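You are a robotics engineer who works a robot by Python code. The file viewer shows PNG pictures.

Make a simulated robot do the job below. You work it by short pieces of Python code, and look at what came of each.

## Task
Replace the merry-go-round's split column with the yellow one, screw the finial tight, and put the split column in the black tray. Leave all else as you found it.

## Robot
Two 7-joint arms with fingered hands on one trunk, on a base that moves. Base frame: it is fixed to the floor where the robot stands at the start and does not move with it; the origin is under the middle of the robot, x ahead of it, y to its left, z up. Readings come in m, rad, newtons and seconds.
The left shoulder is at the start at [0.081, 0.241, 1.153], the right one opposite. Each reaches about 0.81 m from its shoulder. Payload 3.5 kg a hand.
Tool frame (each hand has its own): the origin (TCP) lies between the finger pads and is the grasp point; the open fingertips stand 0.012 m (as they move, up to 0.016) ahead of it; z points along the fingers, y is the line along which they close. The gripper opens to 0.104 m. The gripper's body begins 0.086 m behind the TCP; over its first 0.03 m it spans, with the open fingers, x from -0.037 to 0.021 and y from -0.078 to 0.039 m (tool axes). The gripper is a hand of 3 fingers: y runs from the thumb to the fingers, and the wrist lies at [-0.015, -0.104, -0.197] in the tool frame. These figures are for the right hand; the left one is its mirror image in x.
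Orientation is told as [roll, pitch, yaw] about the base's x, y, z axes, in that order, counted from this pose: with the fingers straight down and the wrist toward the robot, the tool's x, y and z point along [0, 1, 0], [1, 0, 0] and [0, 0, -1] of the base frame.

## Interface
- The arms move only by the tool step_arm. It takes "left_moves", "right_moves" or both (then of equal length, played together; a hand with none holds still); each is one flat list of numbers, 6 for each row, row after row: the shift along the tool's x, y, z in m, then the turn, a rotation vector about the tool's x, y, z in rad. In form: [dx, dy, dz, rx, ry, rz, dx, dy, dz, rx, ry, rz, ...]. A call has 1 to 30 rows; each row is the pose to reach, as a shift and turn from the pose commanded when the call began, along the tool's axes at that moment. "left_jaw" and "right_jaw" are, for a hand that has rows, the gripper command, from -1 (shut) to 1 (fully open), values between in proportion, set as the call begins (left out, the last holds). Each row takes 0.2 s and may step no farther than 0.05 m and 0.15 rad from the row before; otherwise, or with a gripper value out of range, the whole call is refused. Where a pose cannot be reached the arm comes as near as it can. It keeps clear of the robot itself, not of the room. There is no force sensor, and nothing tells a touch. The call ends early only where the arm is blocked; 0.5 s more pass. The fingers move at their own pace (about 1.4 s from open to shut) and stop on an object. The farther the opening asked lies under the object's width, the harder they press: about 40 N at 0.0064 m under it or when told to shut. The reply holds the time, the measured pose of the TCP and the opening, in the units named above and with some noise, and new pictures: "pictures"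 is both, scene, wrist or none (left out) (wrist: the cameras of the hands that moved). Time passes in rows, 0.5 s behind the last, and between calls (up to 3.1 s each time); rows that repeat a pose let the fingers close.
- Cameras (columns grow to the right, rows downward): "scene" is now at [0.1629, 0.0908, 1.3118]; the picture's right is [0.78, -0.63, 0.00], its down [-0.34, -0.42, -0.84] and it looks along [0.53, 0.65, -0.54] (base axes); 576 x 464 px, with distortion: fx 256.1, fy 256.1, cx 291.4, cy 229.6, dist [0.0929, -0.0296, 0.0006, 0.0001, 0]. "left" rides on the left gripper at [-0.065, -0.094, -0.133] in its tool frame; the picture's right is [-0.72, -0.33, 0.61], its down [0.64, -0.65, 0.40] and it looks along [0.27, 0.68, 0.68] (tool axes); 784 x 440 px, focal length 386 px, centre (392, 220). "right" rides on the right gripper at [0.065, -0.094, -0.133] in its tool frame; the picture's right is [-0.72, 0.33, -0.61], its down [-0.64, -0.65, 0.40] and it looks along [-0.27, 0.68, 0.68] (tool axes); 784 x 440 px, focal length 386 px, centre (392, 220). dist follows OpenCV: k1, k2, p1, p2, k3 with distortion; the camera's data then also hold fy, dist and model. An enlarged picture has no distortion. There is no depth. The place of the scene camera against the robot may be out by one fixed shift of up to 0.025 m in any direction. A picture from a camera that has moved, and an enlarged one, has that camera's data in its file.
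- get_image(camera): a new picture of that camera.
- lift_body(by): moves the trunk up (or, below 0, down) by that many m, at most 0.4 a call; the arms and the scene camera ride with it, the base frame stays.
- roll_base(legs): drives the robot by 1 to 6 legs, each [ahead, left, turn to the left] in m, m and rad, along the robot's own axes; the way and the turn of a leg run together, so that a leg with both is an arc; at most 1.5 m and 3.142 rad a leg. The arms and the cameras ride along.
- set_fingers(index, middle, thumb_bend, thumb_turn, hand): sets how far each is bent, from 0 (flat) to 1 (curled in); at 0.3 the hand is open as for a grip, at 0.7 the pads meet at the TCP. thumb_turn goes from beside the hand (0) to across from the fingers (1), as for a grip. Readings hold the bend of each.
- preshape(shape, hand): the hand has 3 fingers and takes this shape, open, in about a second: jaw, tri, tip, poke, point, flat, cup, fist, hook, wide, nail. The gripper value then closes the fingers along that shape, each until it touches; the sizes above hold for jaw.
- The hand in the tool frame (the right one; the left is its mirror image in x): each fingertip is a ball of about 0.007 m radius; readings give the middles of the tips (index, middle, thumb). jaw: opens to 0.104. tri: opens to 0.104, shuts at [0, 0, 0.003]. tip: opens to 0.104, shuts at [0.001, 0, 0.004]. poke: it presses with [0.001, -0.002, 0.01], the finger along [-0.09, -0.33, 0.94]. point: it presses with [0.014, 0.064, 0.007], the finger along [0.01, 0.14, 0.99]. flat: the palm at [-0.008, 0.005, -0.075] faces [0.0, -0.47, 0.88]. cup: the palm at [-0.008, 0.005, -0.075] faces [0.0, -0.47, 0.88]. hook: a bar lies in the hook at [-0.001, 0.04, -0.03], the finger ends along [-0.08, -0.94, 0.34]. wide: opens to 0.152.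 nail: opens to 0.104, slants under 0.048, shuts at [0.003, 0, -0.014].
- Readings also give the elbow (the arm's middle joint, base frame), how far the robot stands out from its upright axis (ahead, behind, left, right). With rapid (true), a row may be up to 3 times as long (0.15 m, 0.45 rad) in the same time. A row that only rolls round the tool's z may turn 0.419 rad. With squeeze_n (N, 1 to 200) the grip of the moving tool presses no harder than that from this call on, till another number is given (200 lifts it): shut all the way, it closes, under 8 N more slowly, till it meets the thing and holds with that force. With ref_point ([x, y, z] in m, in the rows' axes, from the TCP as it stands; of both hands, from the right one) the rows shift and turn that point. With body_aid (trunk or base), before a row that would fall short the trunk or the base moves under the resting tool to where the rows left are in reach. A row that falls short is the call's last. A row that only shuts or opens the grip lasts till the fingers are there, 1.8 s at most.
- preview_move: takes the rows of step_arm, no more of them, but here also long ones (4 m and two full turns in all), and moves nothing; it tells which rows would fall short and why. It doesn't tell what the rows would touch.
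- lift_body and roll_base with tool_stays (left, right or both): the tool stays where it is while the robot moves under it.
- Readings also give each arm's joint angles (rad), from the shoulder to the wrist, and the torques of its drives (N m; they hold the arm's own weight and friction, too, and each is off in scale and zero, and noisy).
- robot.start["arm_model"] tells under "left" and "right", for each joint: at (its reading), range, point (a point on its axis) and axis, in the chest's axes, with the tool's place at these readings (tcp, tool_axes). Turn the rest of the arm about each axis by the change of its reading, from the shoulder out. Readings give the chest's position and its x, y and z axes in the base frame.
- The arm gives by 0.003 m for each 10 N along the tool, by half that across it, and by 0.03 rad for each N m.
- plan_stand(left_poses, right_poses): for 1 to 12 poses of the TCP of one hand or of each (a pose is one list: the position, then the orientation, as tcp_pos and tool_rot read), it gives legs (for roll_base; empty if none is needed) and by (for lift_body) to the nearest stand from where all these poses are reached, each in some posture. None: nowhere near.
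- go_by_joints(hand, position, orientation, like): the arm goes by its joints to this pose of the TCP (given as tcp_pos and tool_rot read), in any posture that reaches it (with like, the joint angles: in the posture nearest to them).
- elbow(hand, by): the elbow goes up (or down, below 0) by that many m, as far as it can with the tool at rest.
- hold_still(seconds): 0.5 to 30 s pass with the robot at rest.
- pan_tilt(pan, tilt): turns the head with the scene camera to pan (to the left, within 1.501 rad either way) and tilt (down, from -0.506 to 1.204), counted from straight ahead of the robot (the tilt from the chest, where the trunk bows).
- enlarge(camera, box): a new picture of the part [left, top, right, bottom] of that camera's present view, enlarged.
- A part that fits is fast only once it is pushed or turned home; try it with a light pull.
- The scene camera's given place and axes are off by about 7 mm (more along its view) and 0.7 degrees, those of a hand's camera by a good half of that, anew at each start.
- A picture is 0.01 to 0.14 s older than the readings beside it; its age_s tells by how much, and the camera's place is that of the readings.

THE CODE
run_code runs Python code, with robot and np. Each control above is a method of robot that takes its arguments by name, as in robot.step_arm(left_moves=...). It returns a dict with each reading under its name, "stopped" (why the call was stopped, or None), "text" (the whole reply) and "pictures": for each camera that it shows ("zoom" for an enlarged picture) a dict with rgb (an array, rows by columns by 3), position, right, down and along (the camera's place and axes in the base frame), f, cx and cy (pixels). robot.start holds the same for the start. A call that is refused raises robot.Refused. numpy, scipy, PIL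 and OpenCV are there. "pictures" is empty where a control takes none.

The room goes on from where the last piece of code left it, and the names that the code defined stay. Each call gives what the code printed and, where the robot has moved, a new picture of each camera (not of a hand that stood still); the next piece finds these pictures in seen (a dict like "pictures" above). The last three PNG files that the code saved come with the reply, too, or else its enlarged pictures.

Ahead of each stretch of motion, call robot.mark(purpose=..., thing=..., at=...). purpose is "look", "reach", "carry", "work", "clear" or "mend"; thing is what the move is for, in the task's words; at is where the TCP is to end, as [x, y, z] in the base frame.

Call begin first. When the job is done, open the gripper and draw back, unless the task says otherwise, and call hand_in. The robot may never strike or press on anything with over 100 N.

Request:
begin()

```text
The code runs in /workdir/runs/start0.
t: 0.0
left_tcp_pos: [0.3305, 0.3728, 1.1492]
left_tool_rot: [0.001, -0.001, -0.001]
left_gripper_width: 0.1039
left_shape: jaw
left_bend: [0.3, 0.3, 0.3, 0.97]
left_fingertips: [[-0.0067, 0.0582, 0.0027], [0.011, 0.0591, 0.0042], [-0.0001, -0.0588, 0.0021]]
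left_joint angles: [0.457, 1.471, 0.688, 2.33, 1.731, -1.871, 0.733]
left_joint torques: [3.93, 8.74, 3.1, -1.35, -0.38, 0.38, 0.11]
left_elbow: [0.1068, 0.5407, 1.1489]
right_tcp_pos: [0.4724, 0.0228, 1.1631]
right_tool_rot: [0.0, 0.0, -0.001]
right_gripper_width: 0.1035
right_shape: jaw
right_bend: [0.3, 0.3, 0.3, 0.97]
right_fingertips: [[0.006, 0.0584, 0.0034], [-0.0111, 0.0589, 0.0042], [0.0003, -0.0588, 0.002]]
right_joint angles: [2.065, 0.127, -1.222, 1.669, -1.876, 1.892, -1.707]
right_joint torques: [11.68, 0.79, 6.17, -1.48, -0.61, -0.01, -0.05]
right_elbow: [0.3633, -0.2498, 1.2583]
trunk travel left (down, up): [-0.25, 0.504]
robot x, y, heading: [-0.0026, -0.0034, 0.0]
stands out: [0.548, 0.24, 0.61, 0.311]
chest position: [0.062, 0.0007, 1.1569]
chest axes: [[0.9853, 0.0, -0.1709], [0.0, 1.0, 0.0], [0.1709, 0.0, 0.9853]]
head pan, tilt: [0.89, 0.576]
at 0 s; pictures: scene, right, left
```

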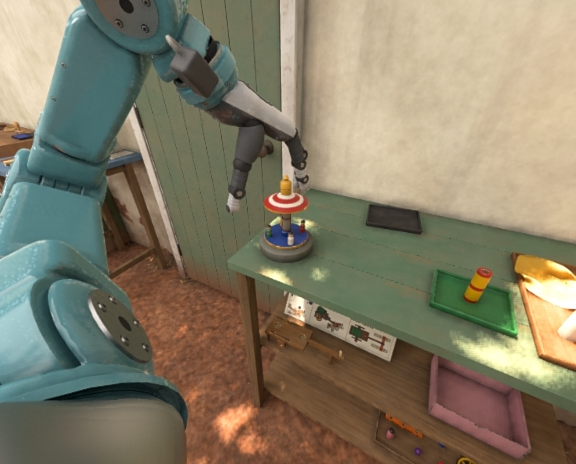

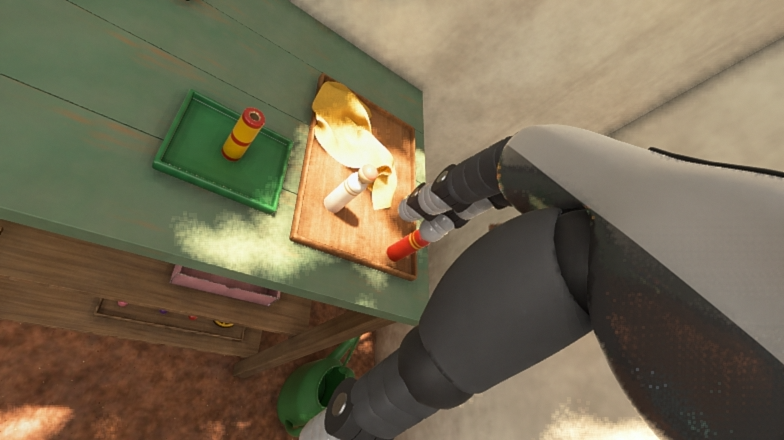

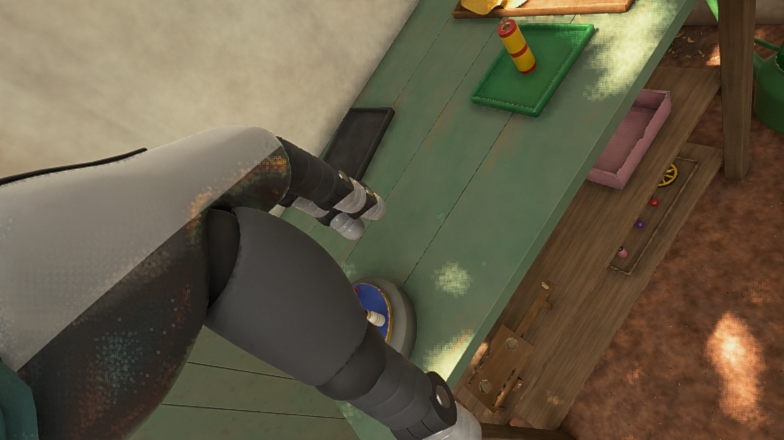

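```python
import numpy as np, cv2
from PIL import Image
s=robot.start
print(s.keys())
for k,v in s['pictures'].items():
    print(k,{a:(b if a!='rgb' else b.shape) for a,b in v.items()})
print(s['arm_model'])
r=robot.enlarge(camera='scene',box=[240,165,336,270])
print({a:(b if a!='rgb' else b.shape) for a,b in r['pictures']['zoom'].items()})
z1=r['pictures']['zoom']
r=robot.enlarge(camera='scene',box=[420,245,540,345])
z2=r['pictures']['zoom']
r=robot.enlarge(camera='scene',box=[260,270,420,390])
z3=r['pictures']['zoom']
```

```text
dict_keys(['stopped', 'text', 't', 'left_tcp_pos', 'left_tool_rot', 'left_gripper_width', 'left_shape', 'left_bend', 'left_fingertips', 'left_joint angles', 'left_joint torques', 'left_elbow', 'right_tcp_pos', 'right_tool_rot', 'right_gripper_width', 'right_shape', 'right_bend', 'right_fingertips', 'right_joint angles', 'right_joint torques', 'right_elbow', 'trunk travel left (down, up)', 'robot x, y, heading', 'stands out', 'chest position', 'chest axes', 'head pan, tilt', 'pictures', 'arm_model'])
scene {'position': array([0.1629, 0.0908, 1.3118]), 'right': array([ 0.7771, -0.6294,  0.    ]), 'down': array([-0.3424, -0.4228, -0.839 ]), 'along': array([ 0.5281,  0.652 , -0.5441]), 'f': 256.1, 'cx': 291.4, 'cy': 229.6, 'fy': 256.1, 'dist': array([ 0.0929, -0.0296,  0.0006,  0.0001,  0.    ]), 'model': 'radial', 'age_s': 0.086, 'rgb': (464, 576, 3)}
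right {'position': array([0.3795, 0.0871, 1.296 ]), 'right': array([ 0.3254, -0.7196,  0.6134]), 'down': array([-0.6529, -0.6403, -0.4049]), 'along': array([ 0.6841, -0.2686, -0.6781]), 'f': 386.3, 'cx': 392.0, 'cy': 220.0, 'age_s': 0.087, 'rgb': (440, 784, 3)}
left {'position': array([0.2366, 0.3053, 1.2823]), 'right': array([-0.327 , -0.7187, -0.6136]), 'down': array([-0.6525,  0.6414, -0.4036]), 'along': array([ 0.6836,  0.2683, -0.6787]), 'f': 386.3, 'cx': 392.0, 'cy': 220.0, 'age_s': 0.106, 'rgb': (440, 784, 3)}
{'left': {'at': [0.45763, 1.47061, 0.68783, 2.33001, 1.73084, -1.87099, 0.73304], 'range': [[-1.15192, 2.96706], [-0.40143, 2.56563], [-2.56563, 2.56563], [0.03491, 2.51327], [-2.86234, 2.86234], [-2.00713, 2.00713], [-3.00197, 3.00197]], 'point': [[0.02, 0.1735, 0.0], [0.02, 0.2405, 0.0], [0.024, 0.3305, -0.0081], [0.0452, 0.5424, -0.001], [0.0784, 0.5075, 0.0793], [0.1295, 0.3866, 0.2157], [0.1696, 0.3865, 0.178]], 'axis': [[0.0, -1.0, 0.0], [0.8971, 0.0, 0.4418], [-0.0442, -0.995, 0.0898], [0.9091, -0.0773, -0.4093], [-0.27, 0.6388, -0.7204], [-0.458, -0.7434, -0.4875], [-0.7292, 0.0005, 0.6843]], 'slides': [False, False, False, False, False, False, False], 'tcp': [0.2661, 0.3714, 0.0391], 'tool_axes': [[0.0001, 1.0, -0.0006], [0.9853, 0.0, 0.1706], [0.1706, -0.0006, -0.9853]]}, 'right': {'at': [2.0656, 0.12706, -1.22121, 1.66766, -1.87623, 1.89264, -1.70763], 'range': [[-1.15192, 2.96706], [-0.40143, 2.56563], [-2.56563, 2.56563], [0.03491, 2.51327], [-2.86234, 2.86234], [-2.00713, 2.00713], [-3.00197, 3.00197]], 'point': [[0.02, -0.1735, 0.0], [0.02, -0.2405, 0.0], [0.099, -0.252, 0.0426], [0.2816, -0.252, 0.1523], [0.2938, -0.1693, 0.1945], [0.2669, 0.0086, 0.2533], [0.307, 0.0086, 0.2157]], 'axis': [[0.0, -1.0, 0.0], [0.4748, 0.0, -0.8801], [0.873, -0.1267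, 0.471], [-0.4843, -0.3398, 0.8062], [-0.1421, 0.9398, 0.3107], [-0.6777, 0.1365, -0.7226], [0.7294, -0.0002, -0.6841]], 'slides': [False, False, False, False, False, False, False], 'tcp': [0.4035, 0.0237, 0.0768], 'tool_axes': [[0.0002, 1.0, -0.0001], [0.9853, -0.0001, 0.1708], [0.1708, -0.0001, -0.9853]]}}
{'position': array([0.1629, 0.0908, 1.3118]), 'right': array([ 0.7771, -0.6294,  0.    ]), 'down': array([-0.3424, -0.4228, -0.839 ]), 'along': array([ 0.5281,  0.652 , -0.5441]), 'f': 1129.0, 'cx': 302.6, 'cy': 283.1, 'age_s': 0.086, 'rgb': (461, 576, 3)}
at 0 s; pictures: 002_zoom.png, 003_zoom.png, 004_zoom.png
```

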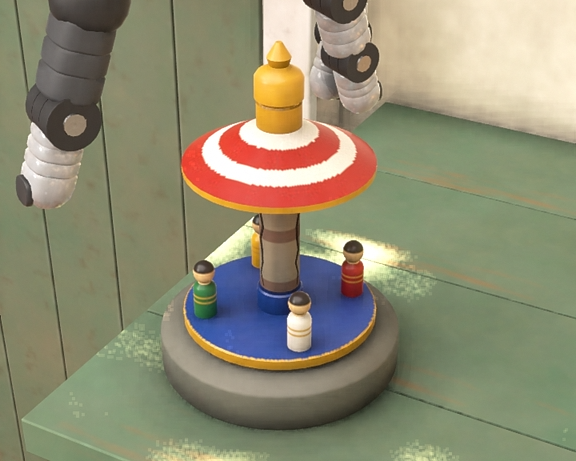

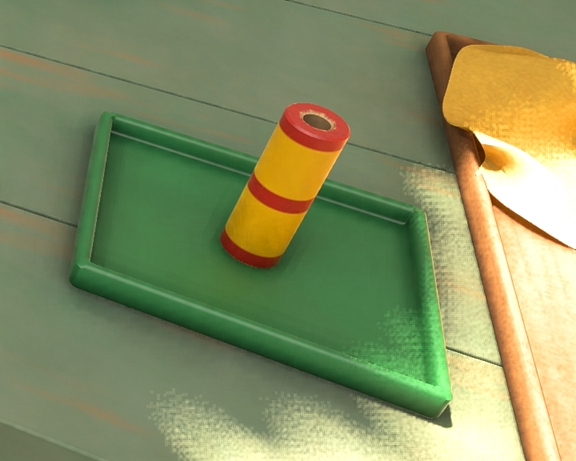

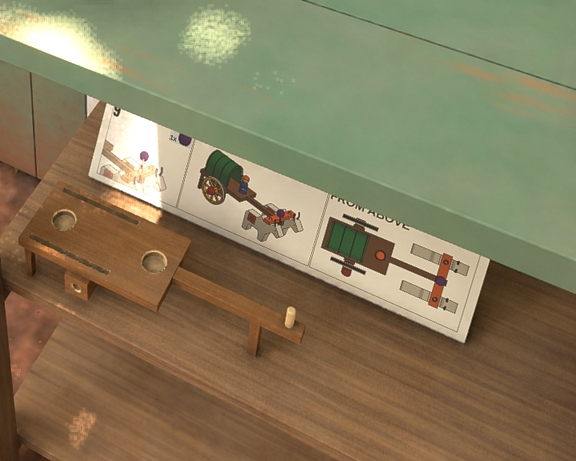

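```python
import pickle
def save(p,name): Image.fromarray(p['rgb']).save(name)
def ray(p,u,v):
    if 'dist' in p and p.get('dist') is not None:
        K=np.array([[p['f'],0,p['cx']],[0,p.get('fy',p['f']),p['cy']],[0,0,1]])
        x,y=cv2.undistortPoints(np.array([[[u,v]]],float),K,np.array(p['dist'],float))[0,0]
    else:
        x=(u-p['cx'])/p['f']; y=(v-p['cy'])/p['f']
    d=x*np.array(p['right'])+y*np.array(p['down'])+np.array(p['along'])
    return np.array(p['position']),d/np.linalg.norm(d)
def onz(p,u,v,z):
    o,d=ray(p,u,v); return o+d*(z-o[2])/d[2]
def proj(p,X):
    X=np.array(X)-p['position']
    x=X@p['right']/(X@p['along']); y=X@p['down']/(X@p['along'])
    if 'dist' in p and p.get('dist') is not None:
        k1,k2,p1,p2,k3=p['dist']; r2=x*x+y*y
        a=1+k1*r2+k2*r2*r2+k3*r2**3
        x,y=x*a+2*p1*x*y+p2*(r2+2*x*x), y*a+p1*(r2+2*y*y)+2*p2*x*y
    return np.array([x*p['f']+p['cx'],y*p.get('fy',p['f'])+p['cy']])
def tri(*obs):
    A=np.zeros((3,3));b=np.zeros(3);R=[]
    for p,u,v in obs:
        o,d=ray(p,u,v);M=np.eye(3)-np.outer(d,d);A+=M;b+=M@o;R.append((M,o))
    X=np.linalg.solve(A,b)
    return X,[round(float(np.linalg.norm(M@(X-o))),4) for M,o in R]
def zoom(cam,box):
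    return robot.enlarge(camera=cam,box=[int(round(b)) for b in box])['pictures']['zoom']
np.set_printoptions(precision=4,suppress=True)
z4=zoom('scene',[260,170,312,222])
z5=zoom('left',[440,0,620,130])
z6=zoom('right',[140,70,310,220])
for z in (z1,z2,z4,z5,z6): print({a:(b if a!='rgb' else b.shape) for a,b in z.items()})
```

```text
{'position': array([0.1629, 0.0908, 1.3118]), 'right': array([ 0.7771, -0.6294,  0.    ]), 'down': array([-0.3424, -0.4228, -0.839 ]), 'along': array([ 0.5281,  0.652 , -0.5441]), 'f': 1129.0, 'cx': 302.6, 'cy': 283.1, 'age_s': 0.086, 'rgb': (461, 576, 3)}
{'position': array([0.1629, 0.0908, 1.3118]), 'right': array([ 0.7771, -0.6294,  0.    ]), 'down': array([-0.3424, -0.4228, -0.839 ]), 'along': array([ 0.5281,  0.652 , -0.5441]), 'f': 1216.8, 'cx': -565.7, 'cy': -68.8, 'age_s': 0.086, 'rgb': (461, 576, 3)}
{'position': array([0.1629, 0.0908, 1.3118]), 'right': array([ 0.7771, -0.6294,  0.    ]), 'down': array([-0.3424, -0.4228, -0.839 ]), 'along': array([ 0.5281,  0.652 , -0.5441]), 'f': 2281.7, 'cx': 335.7, 'cy': 528.6, 'age_s': 0.086, 'rgb': (461, 576, 3)}
{'position': array([0.2366, 0.3053, 1.2823]), 'right': array([-0.327 , -0.7187, -0.6136]), 'down': array([-0.6525,  0.6414, -0.4036]), 'along': array([ 0.6836,  0.2683, -0.6787]), 'f': 1307.6, 'cx': -75.1, 'cy': 744.6, 'age_s': 0.106, 'rgb': (440, 784, 3)}
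{'position': array([0.3795, 0.0871, 1.296 ]), 'right': array([ 0.3254, -0.7196,  0.6134]), 'down': array([-0.6529, -0.6403, -0.4049]), 'along': array([ 0.6841, -0.2686, -0.6781]), 'f': 1133.3, 'cx': 881.9, 'cy': 440.0, 'age_s': 0.087, 'rgb': (440, 784, 3)}
at 0 s; pictures: 005_zoom.png, 006_zoom.png, 007_zoom.png
```

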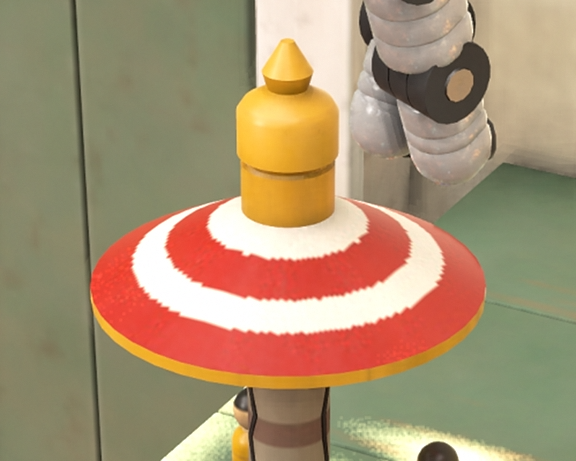

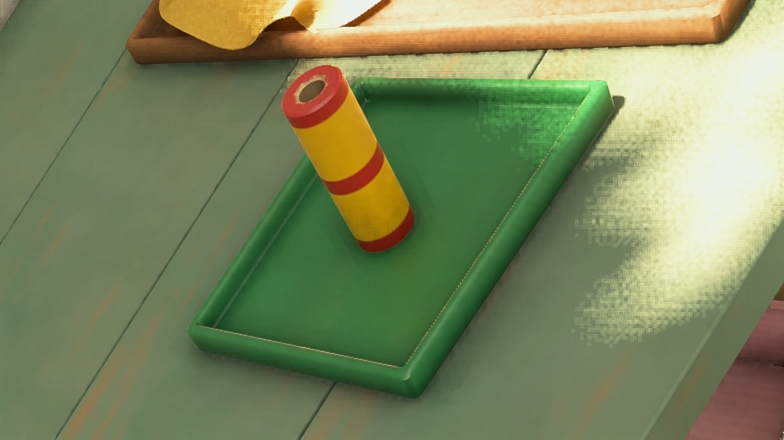

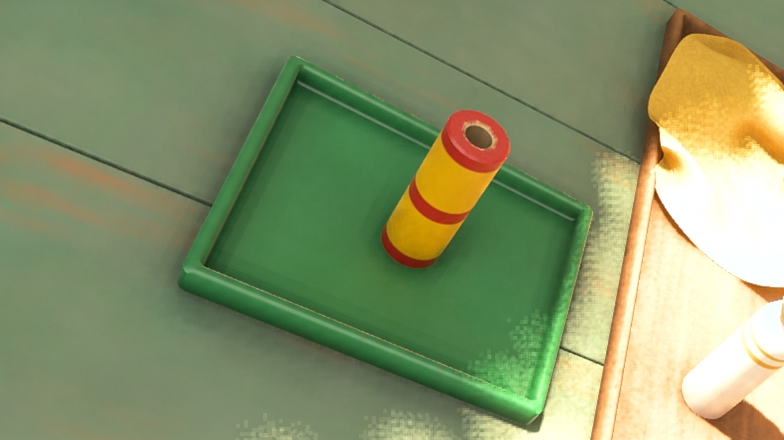

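```python
print('ycol top',tri((z2,316,122),(z5,312.5,91),(z6,478,136)))
print('ycol top LR',tri((z5,312.5,91),(z6,478,136)))
print('tray corner top near-left',tri((z2,78,265),(z5,412,372),(z6,190,267)), tri((z5,412,372),(z6,190,267)))
print('tray corner top far-left',tri((z2,107,116),(z5,197,327),(z6,295,61)),tri((z5,197,327),(z6,295,61)))
print('tray corner top near-right',tri((z2,443,397),(z5,603,85),(z6,535,408)),tri((z5,603,85),(z6,535,408)))
z7=zoom('left',[320,250,460,380])
z8=zoom('scene',[350,190,440,250])
z9=zoom('left',[300,90,420,200])
```

```text
ycol top (array([0.7219, 0.1621, 0.938 ]), [0.0083, 0.0056, 0.0039])
ycol top LR (array([0.7281, 0.1621, 0.927 ]), [0.0005, 0.0005])
tray corner top near-left (array([0.6352, 0.2061, 0.8681]), [0.0082, 0.0063, 0.0036]) (array([0.6404, 0.2068, 0.8543]), [0.0001, 0.0001])
tray corner top far-left (array([0.7508, 0.2489, 0.8658]), [0.0082, 0.0057, 0.0038]) (array([0.7569, 0.2508, 0.8541]), [0.0003, 0.0003])
tray corner top near-right (array([0.6868, 0.0749, 0.8658]), [0.0082, 0.0062, 0.0043]) (array([0.6954, 0.0717, 0.8497]), [0.0009, 0.0009])
at 0 s; pictures: 008_zoom.png, 009_zoom.png, 010_zoom.png
```

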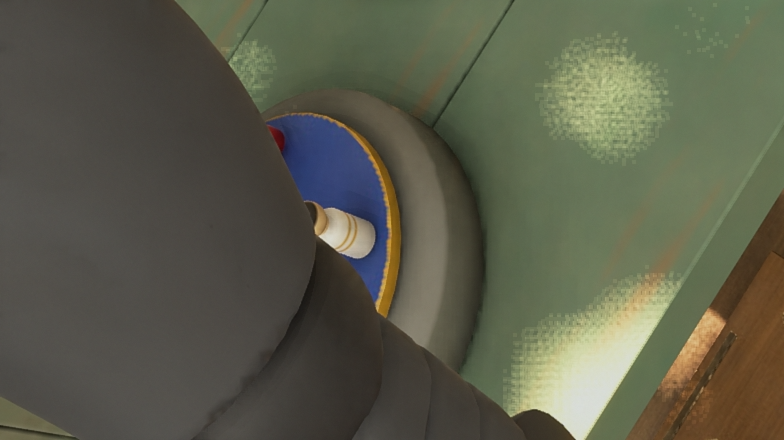

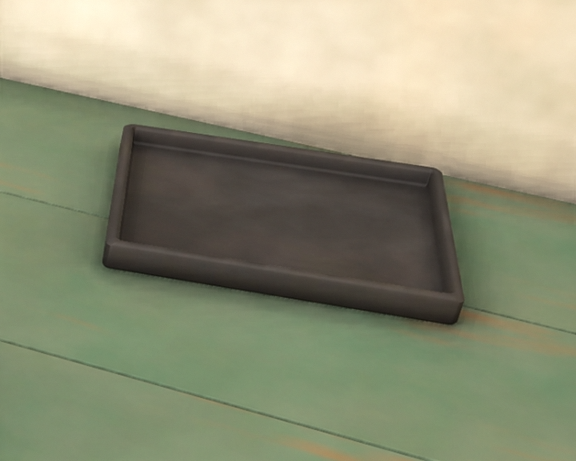

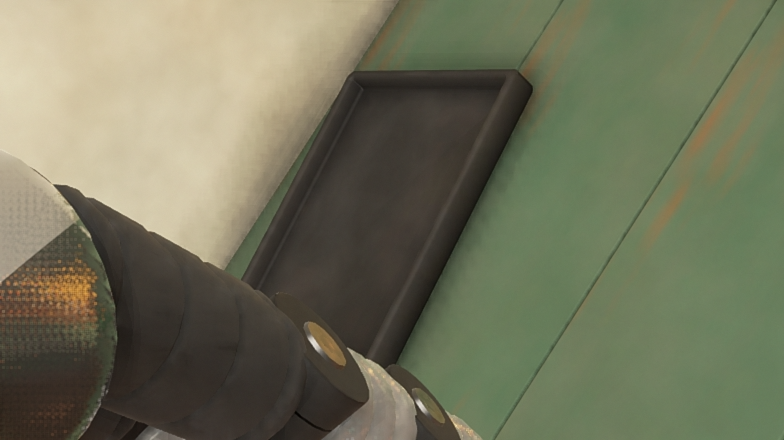

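```python
from scipy.spatial.transform import Rotation as Rot
from scipy.optimize import least_squares
R0=np.array([[0,1,0],[1,0,0],[0,0,-1.]]).T
def rpy2R(rpy): return Rot.from_euler('xyz',rpy).as_matrix()@R0
def R2rpy(R): return Rot.from_matrix(R@R0.T).as_euler('xyz')
RL=rpy2R(s['left_tool_rot'])
tips=[np.array(s['left_tcp_pos'])+RL@np.array(t) for t in s['left_fingertips']]
for t in tips: print(t,proj(z1,t),proj(z4,t))
zt=zoom('scene',[210,150,330,230])
for t in tips: print(proj(zt,t))
print({a:(b if a!='rgb' else b.shape) for a,b in zt.items()})
zs=zoom('scene',[255,205,320,270])
```

```text
[0.3887 0.366  1.1466] [309.0703 123.1909] [348.7764 205.4251]
[0.3896 0.3837 1.1451] [279.5408 109.8658] [289.0976 178.4951]
[0.2717 0.3728 1.147 ] [-14.3807 220.8946] [-304.9155  402.8834]
[396.895  244.7524]
[364.5146 230.1408]
[ 42.2162 351.889 ]
{'position': array([0.1629, 0.0908, 1.3118]), 'right': array([ 0.7771, -0.6294,  0.    ]), 'down': array([-0.3424, -0.4228, -0.839 ]), 'along': array([ 0.5281,  0.652 , -0.5441]), 'f': 1238.0, 'cx': 389.8, 'cy': 420.1, 'age_s': 0.086, 'rgb': (461, 576, 3)}
at 0 s; pictures: 011_zoom.png, 012_zoom.png
```

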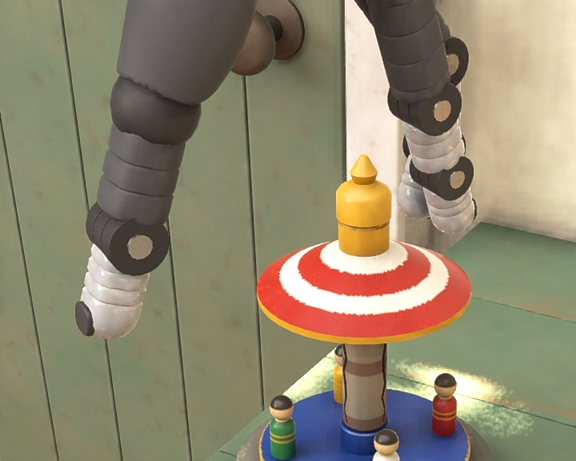

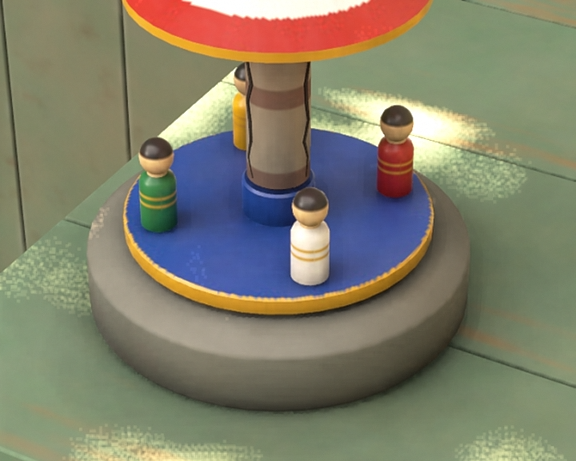

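```python
def corr(p,x):
    q=dict(p); Rm=Rot.from_rotvec(x[3:6]).as_matrix()
    q['position']=p['position']+x[:3]
    for k in ('right','down','along'): q[k]=Rm@p[k]
    return q
known=[(zt,453,210,tips[0]),(zt,419,195,tips[1]),(zt,110,312,tips[2])]
multi=[[(z2,316,122),(z5,312.5,91),(z6,478,136)],[(z2,78,265),(z5,412,372),(z6,190,267)],[(z2,107,116),(z5,197,327),(z6,295,61)],[(z2,443,397),(z5,603,85),(z6,535,408)],
 [(z8,437,172),(z9,356,76)],[(z8,456,297),(z9,512,75)],[(zs,310,273),(z7,362,239)]]
def res(x):
    out=[]
    for p,u,v,X in known:
        o,d=ray(corr(p,x),u,v); e=(X-o)-d*((X-o)@d); out+=list(e/0.001)
    for m in multi:
        obs=[(corr(m[0][0],x),m[0][1],m[0][2])]+m[1:]
        X,_=tri(*obs)
        for p,u,v in obs:
            o,d=ray(p,u,v); e=(X-o)-d*((X-o)@d); out+=list(e/0.002)
    out+=list(x[3:]/0.012)+list(x[:3]/0.02)
    return np.array(out)
sol=least_squares(res,np.zeros(6)); xs=sol.x; print(xs, np.sqrt(np.mean(sol.fun**2)))
for m in multi:
    obs=[(corr(m[0][0],xs),m[0][1],m[0][2])]+m[1:]
    print(tri(*obs))
```

```text
[-0.0223  0.0082 -0.0061 -0.0117 -0.006  -0.0086] 0.2881465548605789
(array([0.7276, 0.1623, 0.9277]), [0.0004, 0.0003, 0.0007])
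(array([0.6401, 0.2074, 0.8541]), [0.0012, 0.0006, 0.0006])
(array([0.7572, 0.2507, 0.8536]), [0.0003, 0.0005, 0.0003])
(array([0.6949, 0.0719, 0.8504]), [0.0003, 0.0007, 0.001])
(array([1.0314, 0.446 , 0.8455]), [0.0001, 0.0001])
(array([0.9146, 0.3732, 0.8475]), [0.0004, 0.0004])
(array([0.5128, 0.5459, 0.8775]), [0.0, 0.0])
at 0 s; pictures: none, as the robot has not moved
```

```python
S0=corr(s['pictures']['scene'],xs)
zsC=corr(zs,xs); z1C=corr(z1,xs); z4C=corr(z4,xs); z8C=corr(z8,xs); z2C=corr(z2,xs)
def fitcirc(P):
    P=np.array(P)[:,:2]; A=np.c_[2*P,np.ones(len(P))]; c=np.linalg.lstsq(A,(P**2).sum(1),rcond=None)[0]
    r=np.sqrt(c[2]+c[0]**2+c[1]**2); return c[:2],r,np.abs(np.linalg.norm(P-c[:2],axis=1)-r).max()
deck=[(125,214),(140,254),(200,287),(278,298),(360,284),(415,252),(433,210),(360,135),(200,137)]
deckL=[(300,114),(340,122),(370,160),(387,210),(388,260),(378,305)]
for z in (0.865,0.87,0.875,0.88,0.885):
    print(z,fitcirc([onz(zsC,u,v,z) for u,v in deck]),fitcirc([onz(z7,u,v,z) for u,v in deckL]))
base=[(95,315),(140,370),(210,401),(280,410),(360,398),(430,361),(465,305)]
for z in (0.835,0.84):
    print(z,fitcirc([onz(zsC,u,v,z) for u,v in base]),fitcirc([onz(z7,u,v,z) for u,v in [(437,128),(470,180),(484,250),(480,320),(466,368)]]))
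print('seam pt',tri((zsC,453,347),(z7,437,128)))
for uv in [(228,262),(310,190),(576,398),(576,239),(400,329)]:
    print(uv,onz(S0,*uv,0.838))
for uv in [(128,128),(437,172),(456,297),(110,243)]: print(onz(z8C,*uv,0.85))
```

```text
0.865 (array([0.5445, 0.6056]), np.float64(0.06655868989779201), np.float64(0.001252286576144554)) (array([0.5422, 0.6028]), np.float64(0.06799999877134527), np.float64(0.0009978277777413502))
0.87 (array([0.54  , 0.5999]), np.float64(0.06580359987065891), np.float64(0.0012380797294327256)) (array([0.5385, 0.5992]), np.float64(0.06718523722363846), np.float64(0.000985872017168904))
0.875 (array([0.5354, 0.5941]), np.float64(0.06504850984351966), np.float64(0.0012238728827252965)) (array([0.5348, 0.5957]), np.float64(0.06637047567594245), np.float64(0.0009739162565858411))
0.88 (array([0.5308, 0.5884]), np.float64(0.06429341981638786), np.float64(0.0012096660360119)) (array([0.5312, 0.5921]), np.float64(0.06555571412824833), np.float64(0.0009619604960023342))
0.885 (array([0.5262, 0.5826]), np.float64(0.06353832978925898), np.float64(0.001195459189294354)) (array([0.5275, 0.5885]), np.float64(0.06474095258053086), np.float64(0.0009500047354330521))
0.835 (array([0.5328, 0.5903]), np.float64(0.07976343347620857), np.float64(0.0005738273670330002)) (array([0.5354, 0.6025]), np.float64(0.09158509824668402), np.float64(0.00022276267041360098))
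0.84 (array([0.5287, 0.5851]), np.float64(0.07891620847326235), np.float64(0.0005677323323638322)) (array([0.5321, 0.5991]), np.float64(0.09056134351555756), np.float64(0.00022027258914431025))
seam pt (array([0.5657, 0.5165, 0.8317]), [0.0005, 0.0005])
(228, 262) [0.3575 0.6287 0.838 ]
(310, 190) [0.8617 0.8377 0.838 ]
(576, 398) [ 0.6438 -0.0262  0.838 ]
(576, 239) [1.2428 0.0688 0.838 ]
(400, 329) [0.5361 0.2165 0.838 ]
[0.9304 0.5812 0.85  ]
[1.0224 0.4425 0.85  ]
[0.9095 0.3716 0.85  ]
[0.8172 0.5092 0.85  ]
at 0 s; pictures: none, as the robot has not moved
```

```python
AX=np.array([0.535,0.594])
def onax(p,u,v,ax,r=0):
    # point of ray closest to vertical plane through the axis (offset r toward camera)
    o,d=ray(p,u,v); n=np.r_[ax-o[:2],0]; n/=np.linalg.norm(n)
    t=((np.r_[ax,0]-o)@n-r)/(d@n); X=o+t*d
    lat=(X[:2]-ax)@np.array([n[1],-n[0]])
    return round(X[2],4),round(lat,4)
for nm,(u,v) in dict(tip=(287,39),conewide_l=(263,75),conewide_r=(313,75),fin_l=(237,120),fin_r=(339,120),fin_lb=(237,152),fin_rb=(338,152),hub_l=(241,205),hub_r=(335,205),roof_l=(90,285),roof_r=(486,285),col_l=(248,420),col_r=(330,420)).items():
    print(nm,onax(z4C,u,v,AX))
print('finial bottom front',onax(z4C,287,173,AX,0.0145),'hub top front',onax(z4C,287,180,AX,0.0135),'hub bottom front',onax(z4C,287,227,AX,0.0135),'roof rim top front',onax(z4C,287,376,AX,0.055),onax(z4C,287,388,AX,0.055))
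print('fin shoulder',onax(z4C,287,118,AX,0.0145))
for nm,(u,v,r) in dict(collar_l=(243,185,0),collar_r=(315,185,0),collar_top_f=(279,198,.015),collar_bot_f=(279,222,.015),col_bot_f=(279,190,.0125),band=(279,101,0.0125),col_l=(248,130,0),col_r=(311,130,0)).items():
    print(nm,onax(zsC,u,v,AX,r))
for nm,(u,v,u2,v2) in dict(white=(310,273,310,188),green=(158,222,156,139),red=(394,188,397,106)).items():
    b=onz(zsC,u,v,0.875); print(nm,b,b[:2]-AX,np.linalg.norm(b[:2]-AX),onax(zsC,u2,v2,b[:2]))
YC=np.array([0.7277,0.1622])
for nm,(u,v,r) in dict(top_l=(444,130,0),top_r=(509,150,0),bot_l=(382,236,0),bot_r=(436,256,0),bot_f=(405,266,.0125),hole_l=(465,132,0),hole_r=(492,140,0)).items():
    print(nm,onax(z6,u,v,YC,r))
```

```text
tip (np.float64(1.0607), np.float64(-0.0007))
conewide_l (np.float64(1.0496), np.float64(-0.0077))
conewide_r (np.float64(1.0497), np.float64(0.0069))
fin_l (np.float64(1.0354), np.float64(-0.0155))
fin_r (np.float64(1.0356), np.float64(0.0147))
fin_lb (np.float64(1.0252), np.float64(-0.0156))
fin_rb (np.float64(1.0253), np.float64(0.0146))
hub_l (np.float64(1.0078), np.float64(-0.0146))
hub_r (np.float64(1.0079), np.float64(0.0139))
roof_l (np.float64(0.9805), np.float64(-0.0616))
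roof_r (np.float64(0.981), np.float64(0.0611))
col_l (np.float64(0.9322), np.float64(-0.0132))
col_r (np.float64(0.9322), np.float64(0.0132))
finial bottom front (np.float64(1.025), np.float64(-0.0007)) hub top front (np.float64(1.0223), np.float64(-0.0007)) hub bottom front (np.float64(1.007), np.float64(-0.0007)) roof rim top front (np.float64(0.9795), np.float64(-0.0006)) (np.float64(0.9755), np.float64(-0.0006))
fin shoulder (np.float64(1.0423), np.float64(-0.0007))
collar_l (np.float64(0.8852), np.float64(-0.0147))
collar_r (np.float64(0.8852), np.float64(0.0154))
collar_top_f (np.float64(0.8887), np.float64(0.0003))
collar_bot_f (np.float64(0.8768), np.float64(0.0004))
col_bot_f (np.float64(0.891), np.float64(0.0003))
band (np.float64(0.9335), np.float64(0.0003))
col_l (np.float64(0.9122), np.float64(-0.0124))
col_r (np.float64(0.9122), np.float64(0.0134))
white [0.515  0.5485 0.875 ] [-0.02   -0.0455] 0.049725056862150736 (np.float64(0.9157), np.float64(-0.0004))
green [0.4883 0.6153 0.875 ] [-0.0467  0.0213] 0.05131214793359786 (np.float64(0.9156), np.float64(0.0006))
red [0.5818 0.5734 0.875 ] [ 0.0468 -0.0206] 0.05116848809093567 (np.float64(0.9159), np.float64(-0.0002))
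top_l (np.float64(0.9187), np.float64(-0.0118))
top_r (np.float64(0.9298), np.float64(0.0131))
bot_l (np.float64(0.8358), np.float64(-0.0114))
bot_r (np.float64(0.8436), np.float64(0.0126))
bot_f (np.float64(0.8414), np.float64(0.0036))
hole_l (np.float64(0.9245), np.float64(-0.0046))
hole_r (np.float64(0.9293), np.float64(0.0056))
at 0 s; pictures: none, as the robot has not moved
```

```python
AM=s['arm_model']
def fk(hand,q,full=False):
    m=AM[hand]; R=np.eye(3); t=np.zeros(3); pts=[];axs=[]
    for i in range(7):
        a=np.array(m['axis'][i]);a=a/np.linalg.norm(a);p=np.array(m['point'][i])
        pts.append(R@p+t);axs.append(R@a)
        Ri=Rot.from_rotvec(a*(q[i]-m['at'][i])).as_matrix()
        t=R@(p-Ri@p)+t; R=R@Ri
    P=R@np.array(m['tcp'])+t; T=R@np.array(m['tool_axes']).T
    return (P,T,np.array(pts),np.array(axs)) if full else (P,T)
def chest(r): return np.array(r['chest position']),np.array(r['chest axes']).T
cp,cR=chest(s)
for h in ('left','right'):
    P,T,pts,axs=fk(h,s[h+'_joint angles'],True)
    print(cp+cR@P, s[h+'_tcp_pos']); print((cp+(cR@pts.T).T))
def ik(hand,P,T,q0,iters=60,center=0.02):
    lo,hi=np.array(AM[hand]['range']).T; q=np.array(q0,float); mid=(lo+hi)/2; half=(hi-lo)/2
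    for it in range(iters):
        p,R,pts,axs=fk(hand,q,True)
        e=np.r_[P-p,0.3*Rot.from_matrix(T@R.T).as_rotvec()]
        J=np.vstack([np.cross(axs,p-pts).T,0.3*axs.T])
        Jp=J.T@np.linalg.inv(J@J.T+1e-4*np.eye(6))
        g=-((q-mid)/half)**5*center*10 if it<iters-8 else 0*q
        dq=Jp@e+(np.eye(7)-Jp@J)@g
        n=np.abs(dq).max()
        if n>0.3:dq*=0.3/n
        q=np.clip(q+dq,lo+0.02,hi-0.02)
    p,R=fk(hand,q)
    return q,np.linalg.norm(P-p),np.linalg.norm(Rot.from_matrix(T@R.T).as_rotvec())
def yawrange(hand,Pw,cp,cR,q0):
    P=cR.T@(np.array(Pw)-cp)
    q,e1,e2=ik(hand,P,cR.T@rpy2R([0,0,0]),q0,100)
    if e1>0.002: return None
    out=[]
    for sg in (-1,1):
        qq=q.copy();last=0
        for y in np.arange(0.15,4,0.15):
            qq,e1,e2=ik(hand,P,cR.T@rpy2R([0,0,sg*y]),qq,20)
            if e1>0.001 or e2>0.01:break
            last=y
        out.append(round(sg*last,2))
    return out,np.round(q,2)
for dz in (0,0.2):
  for x in (0.42,0.5):
    for y in (0.0,0.12,0.24):
        print(dz,x,y,yawrange('left',[x,y,1.034],cp+[0,0,dz],cR,s['left_joint angles']))
```

```text
[0.3308 0.3721 1.1499] [0.3305, 0.3728, 1.1492]
[[0.0817 0.1742 1.1535]
 [0.0817 0.2412 1.1535]
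 [0.0842 0.3312 1.1448]
 [0.1063 0.5431 1.1483]
 [0.1528 0.5082 1.2217]
 [0.2265 0.3872 1.3473]
 [0.2596 0.3872 1.3033]]
[0.4724 0.0246 1.1631] [0.4724, 0.0228, 1.1631]
[[ 0.0817 -0.1728  1.1535]
 [ 0.0817 -0.2398  1.1535]
 [ 0.1668 -0.2513  1.1819]
 [ 0.3656 -0.2513  1.2586]
 [ 0.3847 -0.1685  1.298 ]
 [ 0.3681  0.0095  1.3604]
 [ 0.4012  0.0095  1.3164]]
0 0.42 0.0 None
0 0.42 0.12 ([np.float64(-2.4), 0], array([-0.64,  2.51,  1.13,  2.39,  1.35, -1.25,  1.77]))
0 0.42 0.24 ([np.float64(-3.3), np.float64(1.05)], array([-0.29,  2.11,  0.69,  2.47,  1.33, -1.09,  1.39]))
0 0.5 0.0 None
0 0.5 0.12 ([np.float64(-1.8), 0], array([-0.75,  2.55,  1.11,  2.09,  1.33, -1.17,  1.55]))
0 0.5 0.24 ([np.float64(-2.4), np.float64(0.9)], array([-0.51,  2.23,  0.78,  2.16,  1.35, -1.  ,  1.26]))
0.2 0.42 0.0 None
0.2 0.42 0.12 None
0.2 0.42 0.24 ([np.float64(-3.9), np.float64(1.5)], array([ 0.68,  1.08, -0.91,  2.4 ,  0.45, -1.39,  1.16]))
0.2 0.5 0.0 None
0.2 0.5 0.12 None
0.2 0.5 0.24 ([np.float64(-3.75), np.float64(1.95)], array([ 0.89,  0.96, -0.99,  2.11,  0.56, -1.31,  1.04]))
at 0 s; pictures: none, as the robot has not moved
```

```python
def rodr(a,th):
    K=np.array([[0,-a[2],a[1]],[a[2],0,-a[0]],[-a[1],a[0],0]]); return np.eye(3)+np.sin(th)*K+(1-np.cos(th))*K@K
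AMn={h:dict(ax=[np.array(a)/np.linalg.norm(a) for a in AM[h]['axis']],pt=[np.array(p) for p in AM[h]['point']],at=np.array(AM[h]['at']),tcp=np.array(AM[h]['tcp']),T=Rot.from_matrix(np.array(AM[h]['tool_axes']).T).as_matrix(),rg=np.array(AM[h]['range'])) for h in AM}
def fk(hand,q,full=False):
    m=AMn[hand]; R=np.eye(3); t=np.zeros(3); pts=[];axs=[]
    for i in range(7):
        a=m['ax'][i];p=m['pt'][i]
        pts.append(R@p+t);axs.append(R@a)
        Ri=rodr(a,q[i]-m['at'][i]); t=R@(p-Ri@p)+t; R=R@Ri
    P=R@m['tcp']+t; T=R@m['T']
    return (P,T,np.array(pts),np.array(axs)) if full else (P,T)
def rv(R): return cv2.Rodrigues(R)[0].ravel()
def ik(hand,P,T,q0,iters=40,center=0.05):
    lo,hi=AMn[hand]['rg'].T; q=np.array(q0,float); mid=(lo+hi)/2; half=(hi-lo)/2
    for it in range(iters):
        p,R,pts,axs=fk(hand,q,True)
        e=np.r_[P-p,0.3*rv(T@R.T)]
        J=np.vstack([np.cross(axs,p-pts).T,0.3*axs.T])
        u=(q-mid)/half
        W=np.diag(np.where(np.abs(u)>0.97,0.1,1.0))
        Jp=W@J.T@np.linalg.inv(J@W@J.T+2e-5*np.eye(6))
        n=np.linalg.svd(J)[2][-1]
        g=-(u**3)@n*center*3 if it<iters-5 else 0
        dq=Jp@e+n*g
        m=np.abs(dq).max()
        if m>0.25:dq*=0.25/m
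        q=np.clip(q+dq,lo+0.02,hi-0.02)
    p,R=fk(hand,q)
    return q,np.linalg.norm(P-p),np.linalg.norm(rv(T@R.T))
def track(hand,poses,cp,cR,q0,iters=14):
    q=np.array(q0,float);out=[]
    for P,T in poses:
        q,e1,e2=ik(hand,cR.T@(np.array(P)-cp),cR.T@T,q,iters); out.append((q,e1,e2))
    return out
def interp(P0,T0,P1,T1,n):
    w=rv(T0.T@T1); return [(np.array(P0)+(np.array(P1)-np.array(P0))*a,T0@Rot.from_rotvec(w*a).as_matrix()) for a in np.linspace(0,1,n+1)[1:]]
def yawrange(hand,Pw,cp,cR,q0,y0=0):
    p,R=fk(hand,q0)
    q,e1,e2=track(hand,interp(cp+cR@p,cR@R,Pw,rpy2R([0,0,y0]),8),cp,cR,q0)[-1]
    if e1>0.002: return None
    out=[]
    for sg in (-1,1):
        qq=q.copy();last=0
        for y in np.arange(0.2,3.3,0.2):
            qq,e1,e2=track(hand,[(Pw,rpy2R([0,0,y0+sg*y]))],cp,cR,qq)[0]
            if e1>0.001 or e2>0.01:break
            last=y
        out.append(round(float(y0+sg*last),2))
    return out,np.round(q,2)
for dz in (0,0.15,0.3):
  for x in (0.44,0.52):
    for y in (0.0,0.12,0.24):
        print(dz,x,y,yawrange('left',[x,y,1.034],cp+[0,0,dz],cR,s['left_joint angles'],-0.8))
```

```text
0 0.44 0.0 None
0 0.44 0.12 ([-2.2, 0.0], array([-0.55,  2.36,  0.87,  2.23,  1.67, -0.64,  0.58]))
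0 0.44 0.24 ([-3.2, 1.4], array([-0.32,  2.  ,  0.6 ,  2.19,  1.91, -0.76,  0.02]))
0 0.52 0.0 None
0 0.52 0.12 ([-1.6, -0.2], array([-0.74,  2.44,  0.97,  1.89,  1.83, -0.68,  0.28]))
0 0.52 0.24 ([-2.2, 1.0], array([-0.62,  2.16,  0.81,  1.86,  2.04, -0.76, -0.16]))
0.15 0.44 0.0 None
0.15 0.44 0.12 ([-1.0, -0.2], array([-0.92,  2.44,  0.72,  2.23,  0.8 , -0.5 ,  1.18]))
0.15 0.44 0.24 ([-2.8, 1.0], array([-0.66,  2.13,  0.38,  2.19,  1.27, -0.3 ,  0.42]))
0.15 0.52 0.0 None
0.15 0.52 0.12 ([-1.4, -0.4], array([-0.98,  2.54,  0.75,  1.9 ,  1.25, -0.36,  0.72]))
0.15 0.52 0.24 ([-2.0, 0.8], array([-0.9 ,  2.23,  0.65,  1.86,  1.8 , -0.35, -0.09]))
0.3 0.44 0.0 None
0.3 0.44 0.12 None
0.3 0.44 0.24 ([-4.0, 2.0], array([ 0.41,  0.96, -0.67,  1.92,  0.99, -0.83, -0.18]))
0.3 0.52 0.0 None
0.3 0.52 0.12 None
0.3 0.52 0.24 None
at 0 s; pictures: none, as the robot has not moved
```

```python
for h in ('left','right'):
    P,T,pts,axs=fk(h,np.zeros(7),True); print(h,P);print(T);print(np.c_[pts,axs])
```

```text
left [-0.0153  0.2254 -0.8005]
[[ 0.0001  0.7986 -0.6018]
 [ 1.     -0.0001  0.0001]
 [ 0.     -0.6018 -0.7986]]
[[ 0.02    0.1735  0.      0.     -1.      0.    ]
 [ 0.02    0.2405  0.      1.      0.     -0.    ]
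 [ 0.02    0.2405 -0.0905  0.      0.0001  1.    ]
 [ 0.0487  0.2405 -0.3016 -0.0002 -1.      0.    ]
 [ 0.0199  0.2405 -0.3907  0.      0.      1.    ]
 [ 0.0199  0.2405 -0.58   -0.0001 -1.     -0.    ]
 [ 0.0199  0.2404 -0.635   0.0001 -0.      1.    ]]
right [-0.0154 -0.2254 -0.8003]
[[-0.      0.7987 -0.6017]
 [ 1.      0.0001  0.0001]
 [ 0.0001 -0.6017 -0.7987]]
[[ 0.02   -0.1735  0.      0.     -1.      0.    ]
 [ 0.02   -0.2405  0.     -1.      0.      0.0001]
 [ 0.02   -0.2405 -0.0905 -0.      0.     -1.    ]
 [ 0.0487 -0.2405 -0.3016 -0.0001 -1.      0.    ]
 [ 0.0199 -0.2406 -0.3907  0.      0.     -1.    ]
 [ 0.0199 -0.2406 -0.58   -0.     -1.     -0.0001]
 [ 0.0199 -0.2405 -0.6349  0.0001  0.0001 -1.    ]]
at 0 s; pictures: none, as the robot has not moved
```

```python
T0=np.array([[0,0.7986,-0.6018],[1,0,0],[0,-0.6018,-0.7986]]); T0=Rot.from_matrix(T0).as_matrix()
PSI=np.radians(np.arange(-180,180,4))
def aik(hand,P,T):
    """all solutions (chest frame) -> array n x 7, elbow n x 3, psi idx, margin"""
    sg=1 if hand=='left' else -1
    S=np.array([0.02,0.2405*sg,0]); Rt=T@T0.T
    W=P-Rt@np.array([-0.0353,-0.015*sg,-0.2205])
    v=W-S; d=np.linalg.norm(v)
    a=np.array([0.0287,0,-0.3016]); b=np.array([-0.0287,0,-0.2784]); la,lb=np.linalg.norm(a),np.linalg.norm(b)
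    c=(d*d-la*la-lb*lb)/(2*la*lb)
    if abs(c)>1: return None
    q4=np.arccos(c)+np.arctan2(0.0287,0.3016)+np.arctan2(0.0287,0.2784)
    Re=rodr(np.array([0,-1.,0]),q4); w0=a+Re@b; w0/=np.linalg.norm(w0); vn=v/d
    ax=np.cross(w0,vn); Rb=rodr(ax/np.linalg.norm(ax),np.arctan2(np.linalg.norm(ax),w0@vn))
    Rs=Rot.from_rotvec(PSI[:,None]*vn)*Rot.from_matrix(Rb)
    e=Rs.as_euler('YXZ'); 
    Rw=(Rs*Rot.from_matrix(Re)).inv()*Rot.from_matrix(Rt); w=Rw.as_euler('ZYZ')
    E=S+Rs.apply(a); sols=[];els=[]
    wrap=lambda x:(x+np.pi)%(2*np.pi)-np.pi
    for e_ in (e,np.c_[e[:,0]+np.pi,np.pi-e[:,1],e[:,2]+np.pi]):
        for w_ in (w,np.c_[w[:,0]+np.pi,-w[:,1],w[:,2]+np.pi]):
            q=wrap(np.c_[-e_[:,0],sg*e_[:,1],sg*e_[:,2],np.full(len(e),q4),sg*w_[:,0],-w_[:,1],sg*w_[:,2]])
            sols.append(q);els.append(E)
    q=np.vstack(sols);E=np.vstack(els); lo,hi=AMn[hand]['rg'].T
    mg=np.minimum(q-lo,hi-q).min(1); ok=mg>0.02
    if not ok.any(): return None
    return q[ok],E[ok],mg[ok]
for h in ('left','right'):
    P,T=fk(h,s[h+'_joint angles']); q,E,mg=aik(h,P,T); i=np.abs(q-s[h+'_joint angles']).max(1).argmin(); print(q[i],s[h+'_joint angles'])
def best(hand,Pw,Tw,cp,cR,minout=0.2):
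    o=aik(hand,cR.T@(np.array(Pw)-cp),cR.T@Tw)
    if o is None: return None
    q,E,mg=o; sg=1 if hand=='left' else -1
    ok=(sg*E[:,1]>minout)|(E[:,0]>0.25)
    if not ok.any(): return None
    i=np.where(ok,mg,-1).argmax(); return q[i],cp+cR@E[i],mg[i]
for dz in (0,0.15,0.3):
  for x in (0.44,0.52):
    for y in (0.0,0.12,0.24):
        row=[]
        for yaw in np.arange(-3.0,2.1,0.5):
            b=best('left',[x,y,1.034],rpy2R([0,0,yaw]),cp+[0,0,dz],cR)
            row.append('  - ' if b is None else '%4.2f'%b[2])
        print(dz,x,y,' '.join(row))
```

```text
[ 0.5768  1.4537  0.5803  2.3298  1.7244 -1.8939  0.7369] [0.457, 1.471, 0.688, 2.33, 1.731, -1.871, 0.733]
[ 2.0559  0.1232 -1.211   1.6686 -1.8859  1.9023 -1.7105] [2.065, 0.127, -1.222, 1.669, -1.876, 1.892, -1.707]
0 0.44 0.0 0.32 0.59 0.80 0.68 0.48 0.40 0.45 0.43 0.16 0.07 0.03
0 0.44 0.12 0.33 0.52 0.74 0.57 0.35 0.21 0.20 0.31 0.43 0.36 0.27
0 0.44 0.24 0.23 0.37 0.58 0.63 0.41 0.22 0.12 0.15 0.29 0.30 0.23
0 0.52 0.0   -  0.30 0.63 0.80 0.82 0.70 0.64 0.45 0.26 0.09   - 
0 0.52 0.12 0.07 0.33 0.63 0.80 0.70 0.53 0.50 0.53 0.43 0.31 0.17
0 0.52 0.24 0.06 0.23 0.49 0.74 0.75 0.54 0.43 0.46 0.39 0.30 0.20
0.15 0.44 0.0 0.41 0.63 0.81 0.67 0.48 0.39 0.45 0.39 0.27 0.18 0.15
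0.15 0.44 0.12 0.49 0.66 0.80 0.56 0.35 0.21 0.19 0.30 0.42 0.39 0.36
0.15 0.44 0.24 0.42 0.57 0.77 0.63 0.40 0.21 0.11 0.14 0.29 0.35 0.32
0.15 0.52 0.0   -  0.37 0.64 0.80 0.81 0.70 0.63 0.44 0.27 0.12   - 
0.15 0.52 0.12 0.28 0.51 0.77 0.95 0.69 0.53 0.49 0.54 0.44 0.37 0.28
0.15 0.52 0.24 0.27 0.41 0.66 0.92 0.74 0.53 0.43 0.46 0.44 0.37 0.30
0.3 0.44 0.0 0.27 0.51 0.71 0.85 0.74 0.66 0.60 0.39 0.26 0.17 0.09
0.3 0.44 0.12 0.57 0.74 0.98 0.82 0.62 0.49 0.48 0.45 0.40 0.40 0.40
0.3 0.44 0.24 0.54 0.67 0.88 0.89 0.67 0.49 0.41 0.43 0.40 0.39 0.42
0.3 0.52 0.0   -    -  0.47 0.69 0.78 0.74 0.61 0.43 0.24   -    - 
0.3 0.52 0.12   -  0.36 0.79 0.99 0.96 0.79 0.76 0.59 0.48 0.40 0.30
0.3 0.52 0.24   -  0.43 0.76 1.04 1.01 0.79 0.69 0.69 0.52 0.44 0.41
at 0 s; pictures: none, as the robot has not moved
```

```python
nT=np.array([0.916,0.400]); lT=np.array([-0.400,0.916])
BT=np.array([0.920,0.476])
def chest_at(x,y,h,dz=0):
    Rz=Rot.from_euler('z',h).as_matrix(); return np.array([x,y,0])+Rz@np.array([0.0646,0.004,1.1569+dz]),Rz@cR
for n_,l_,h in [(0.22,0.2,0.412),(0.25,0.2,0.412),(0.22,0.17,0.6),(0.25,0.17,0.6),(0.22,0.12,0.7),(0.25,0.12,0.7)]:
    b=n_*nT+l_*lT; c,R=chest_at(*b,h)
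    print('stand',b,h,'mgr local',Rot.from_euler('z',-h).as_matrix()[:2,:2]@(AX-b))
    for nm,hand,P,yaws in [('fin','left',[*AX,1.034],np.arange(-2.8,1.3,0.4)),('colR','right',[*AX,0.97],np.arange(0,2.5,0.4)),('colRup','right',[*AX,1.135],np.arange(0,2.5,0.4)),('yel','right',[*YC,0.92],np.arange(-0.4,2.1,0.4)),('blk','right',[*(BT-0.015*nT-0.02*lT),0.92],np.arange(-0.4,2.1,0.4))]:
        row=[]
        for yaw in yaws:
            bb=best(hand,P,rpy2R([0,0,yaw+h]),c,R); row.append('  - ' if bb is None else '%4.2f'%bb[2])
        print('   ',nm,' '.join(row))
zh=zoom('scene',[170,50,330,220])
zhC=corr(zh,xs); im=zh['rgb'].copy()
for zz in np.arange(0,-0.12,-0.02):
    for yy in (-0.02,0,0.02):
        u,v=proj(zhC,np.array(s['left_tcp_pos'])+RL@np.array([0,yy,zz])); cv2.circle(im,(int(u),int(v)),2,(255,0,0) if yy==0 else (255,255,0),-1)
Image.fromarray(im).save('a.png')
```

```text
stand [0.1215 0.2712] 0.412 mgr local [0.5081 0.1302]
    fin 0.22 0.43 0.66 0.75 0.72 0.55 0.45 0.43 0.50 0.46 0.39
    colR 0.25 0.38 0.47 0.49 0.43 0.27   - 
    colRup 0.22 0.35 0.43 0.43 0.34   -    - 
    yel 0.40 0.45 0.57 0.75 0.88 0.70 0.48
    blk   -    -    -    -    -    -    - 
stand [0.149  0.2832] 0.412 mgr local [0.4782 0.1302]
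    fin 0.32 0.50 0.70 0.77 0.58 0.43 0.33 0.32 0.39 0.48 0.39
    colR 0.26 0.39 0.49 0.52 0.48 0.36 0.12
    colRup 0.24 0.37 0.46 0.48 0.41 0.25   - 
    yel 0.29 0.33 0.45 0.63 0.83 0.71 0.53
    blk   -    -    -    -    -    -    - 
stand [0.1335 0.2437] 0.6 mgr local [0.5291 0.0624]
    fin 0.05 0.39 0.67 0.78 0.86 0.70 0.61 0.62 0.59 0.47 0.29
    colR 0.47 0.60 0.67 0.68 0.61 0.45   - 
    colRup 0.44 0.56 0.62 0.62 0.52 0.30   - 
    yel 0.23 0.32 0.46 0.65 0.84 0.63 0.44
    blk 0.46 0.47   -    -    -    -    - 
stand [0.161  0.2557] 0.6 mgr local [0.4997 0.068 ]
    fin 0.25 0.50 0.72 0.82 0.71 0.56 0.48 0.50 0.58 0.48 0.35
    colR 0.46 0.59 0.68 0.70 0.65 0.52 0.32
    colRup 0.45 0.57 0.64 0.65 0.58 0.42   - 
    yel 0.12 0.21 0.35 0.53 0.71 0.66 0.46
    blk 0.83 0.87 0.66   -    -    -    - 
stand [0.1535 0.1979] 0.7 mgr local [0.5469 0.0572]
    fin   -  0.29 0.62 0.75 0.96 0.78 0.70 0.70 0.59 0.45 0.31
    colR 0.48 0.60 0.67 0.67 0.58 0.40   - 
    colRup 0.44 0.56 0.61 0.59 0.48   -    - 
    yel 0.13 0.21 0.36 0.53 0.72 0.66 0.47
    blk 0.71 0.69   -    -    -    -    - 
stand [0.181  0.2099] 0.7 mgr local [0.5182 0.0657]
    fin 0.15 0.43 0.69 0.80 0.80 0.64 0.56 0.57 0.59 0.48 0.34
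    colR 0.46 0.59 0.67 0.68 0.62 0.48 0.22
    colRup 0.44 0.56 0.63 0.62 0.54 0.35   - 
    yel   -  0.10 0.25 0.42 0.59 0.74 0.58
    blk 0.90 1.00 0.80   -    -    -    -
at 0 s; pictures: a.png
```

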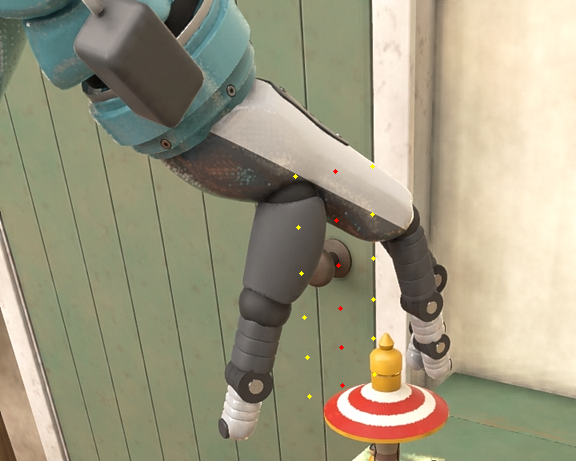

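```python
robot.mark(purpose='look',thing='merry-go-round',at=list(s['left_tcp_pos']))
r=robot.pan_tilt(pan=0.0,tilt=0.72)
print(r['text'])
print({a:(b if a!='rgb' else b.shape) for a,b in r['pictures']['scene'].items()})
```

```text
t: 1.6
left_tcp_pos: [0.3305, 0.3727, 1.1492]
left_tool_rot: [0.001, -0.001, -0.001]
left_gripper_width: 0.1039
left_shape: jaw
left_bend: [0.3, 0.3, 0.3, 0.97]
left_fingertips: [[-0.0067, 0.0582, 0.0027], [0.011, 0.0591, 0.0042], [-0.0001, -0.0588, 0.0021]]
left_joint angles: [0.457, 1.471, 0.688, 2.33, 1.731, -1.871, 0.733]
left_joint torques: [4.28, 8.68, 3.05, -1.09, -0.4, 0.38, 0.11]
left_elbow: [0.1068, 0.5407, 1.1489]
right_tcp_pos: [0.4724, 0.0228, 1.1631]
right_tool_rot: [0.0, 0.0, -0.001]
right_gripper_width: 0.1035
right_shape: jaw
right_bend: [0.3, 0.3, 0.3, 0.97]
right_fingertips: [[0.006, 0.0584, 0.0034], [-0.0111, 0.0589, 0.0042], [0.0003, -0.0588, 0.002]]
right_joint angles: [2.065, 0.127, -1.222, 1.669, -1.876, 1.892, -1.707]
right_joint torques: [11.47, 1.08, 5.77, -2.26, -0.6, 0.02, 0.04]
right_elbow: [0.3633, -0.2498, 1.2583]
trunk travel left (down, up): [-0.25, 0.504]
robot x, y, heading: [-0.0026, -0.0034, 0.0]
stands out: [0.548, 0.24, 0.61, 0.311]
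chest position: [0.062, 0.0007, 1.1569]
chest axes: [[0.9853, 0.0, -0.1709], [0.0, 1.0, 0.0], [0.1709, 0.0, 0.9853]]
head pan, tilt: [0.0, 0.723]
{'position': array([ 0.1982, -0.0001,  1.2951]), 'right': array([-0.0006, -1.    ,  0.    ]), 'down': array([-0.6611,  0.0004, -0.7503]), 'along': array([ 0.7503, -0.0005, -0.6611]), 'f': 256.1, 'cx': 291.4, 'cy': 229.6, 'fy': 256.1, 'dist': array([ 0.0929, -0.0296,  0.0006,  0.0001,  0.    ]), 'model': 'radial', 'age_s': 0.112, 'rgb': (464, 576, 3)}
at 2 s; pictures: scene
```

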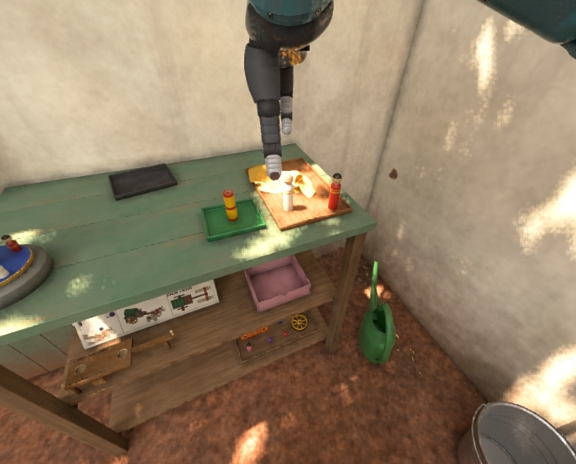

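```python
S1=r['pictures']['scene']
za=zoom('scene',[190,180,280,250]); zb=zoom('scene',[240,100,320,190]); zc=zoom('scene',[100,150,190,210])
for uv in [(122,452),(333,352)]: print('leg',onz(S1,*uv,0)[:2]@nT,onz(S1,*uv,0)[:2]@lT)
RR=rpy2R(r['right_tool_rot']); tipsR=[np.array(r['right_tcp_pos'])+RR@np.array(t) for t in r['right_fingertips']]
for t in tipsR: print(proj(zb,t))
```

```text
leg 0.6322927252301465 0.41291476564960944
leg 0.6168879189659332 -0.49184000628358715
[231.8843 197.923 ]
[299.9107 200.2519]
[221.3467 442.3922]
at 2 s; pictures: 016_zoom.png, 017_zoom.png, 018_zoom.png
```

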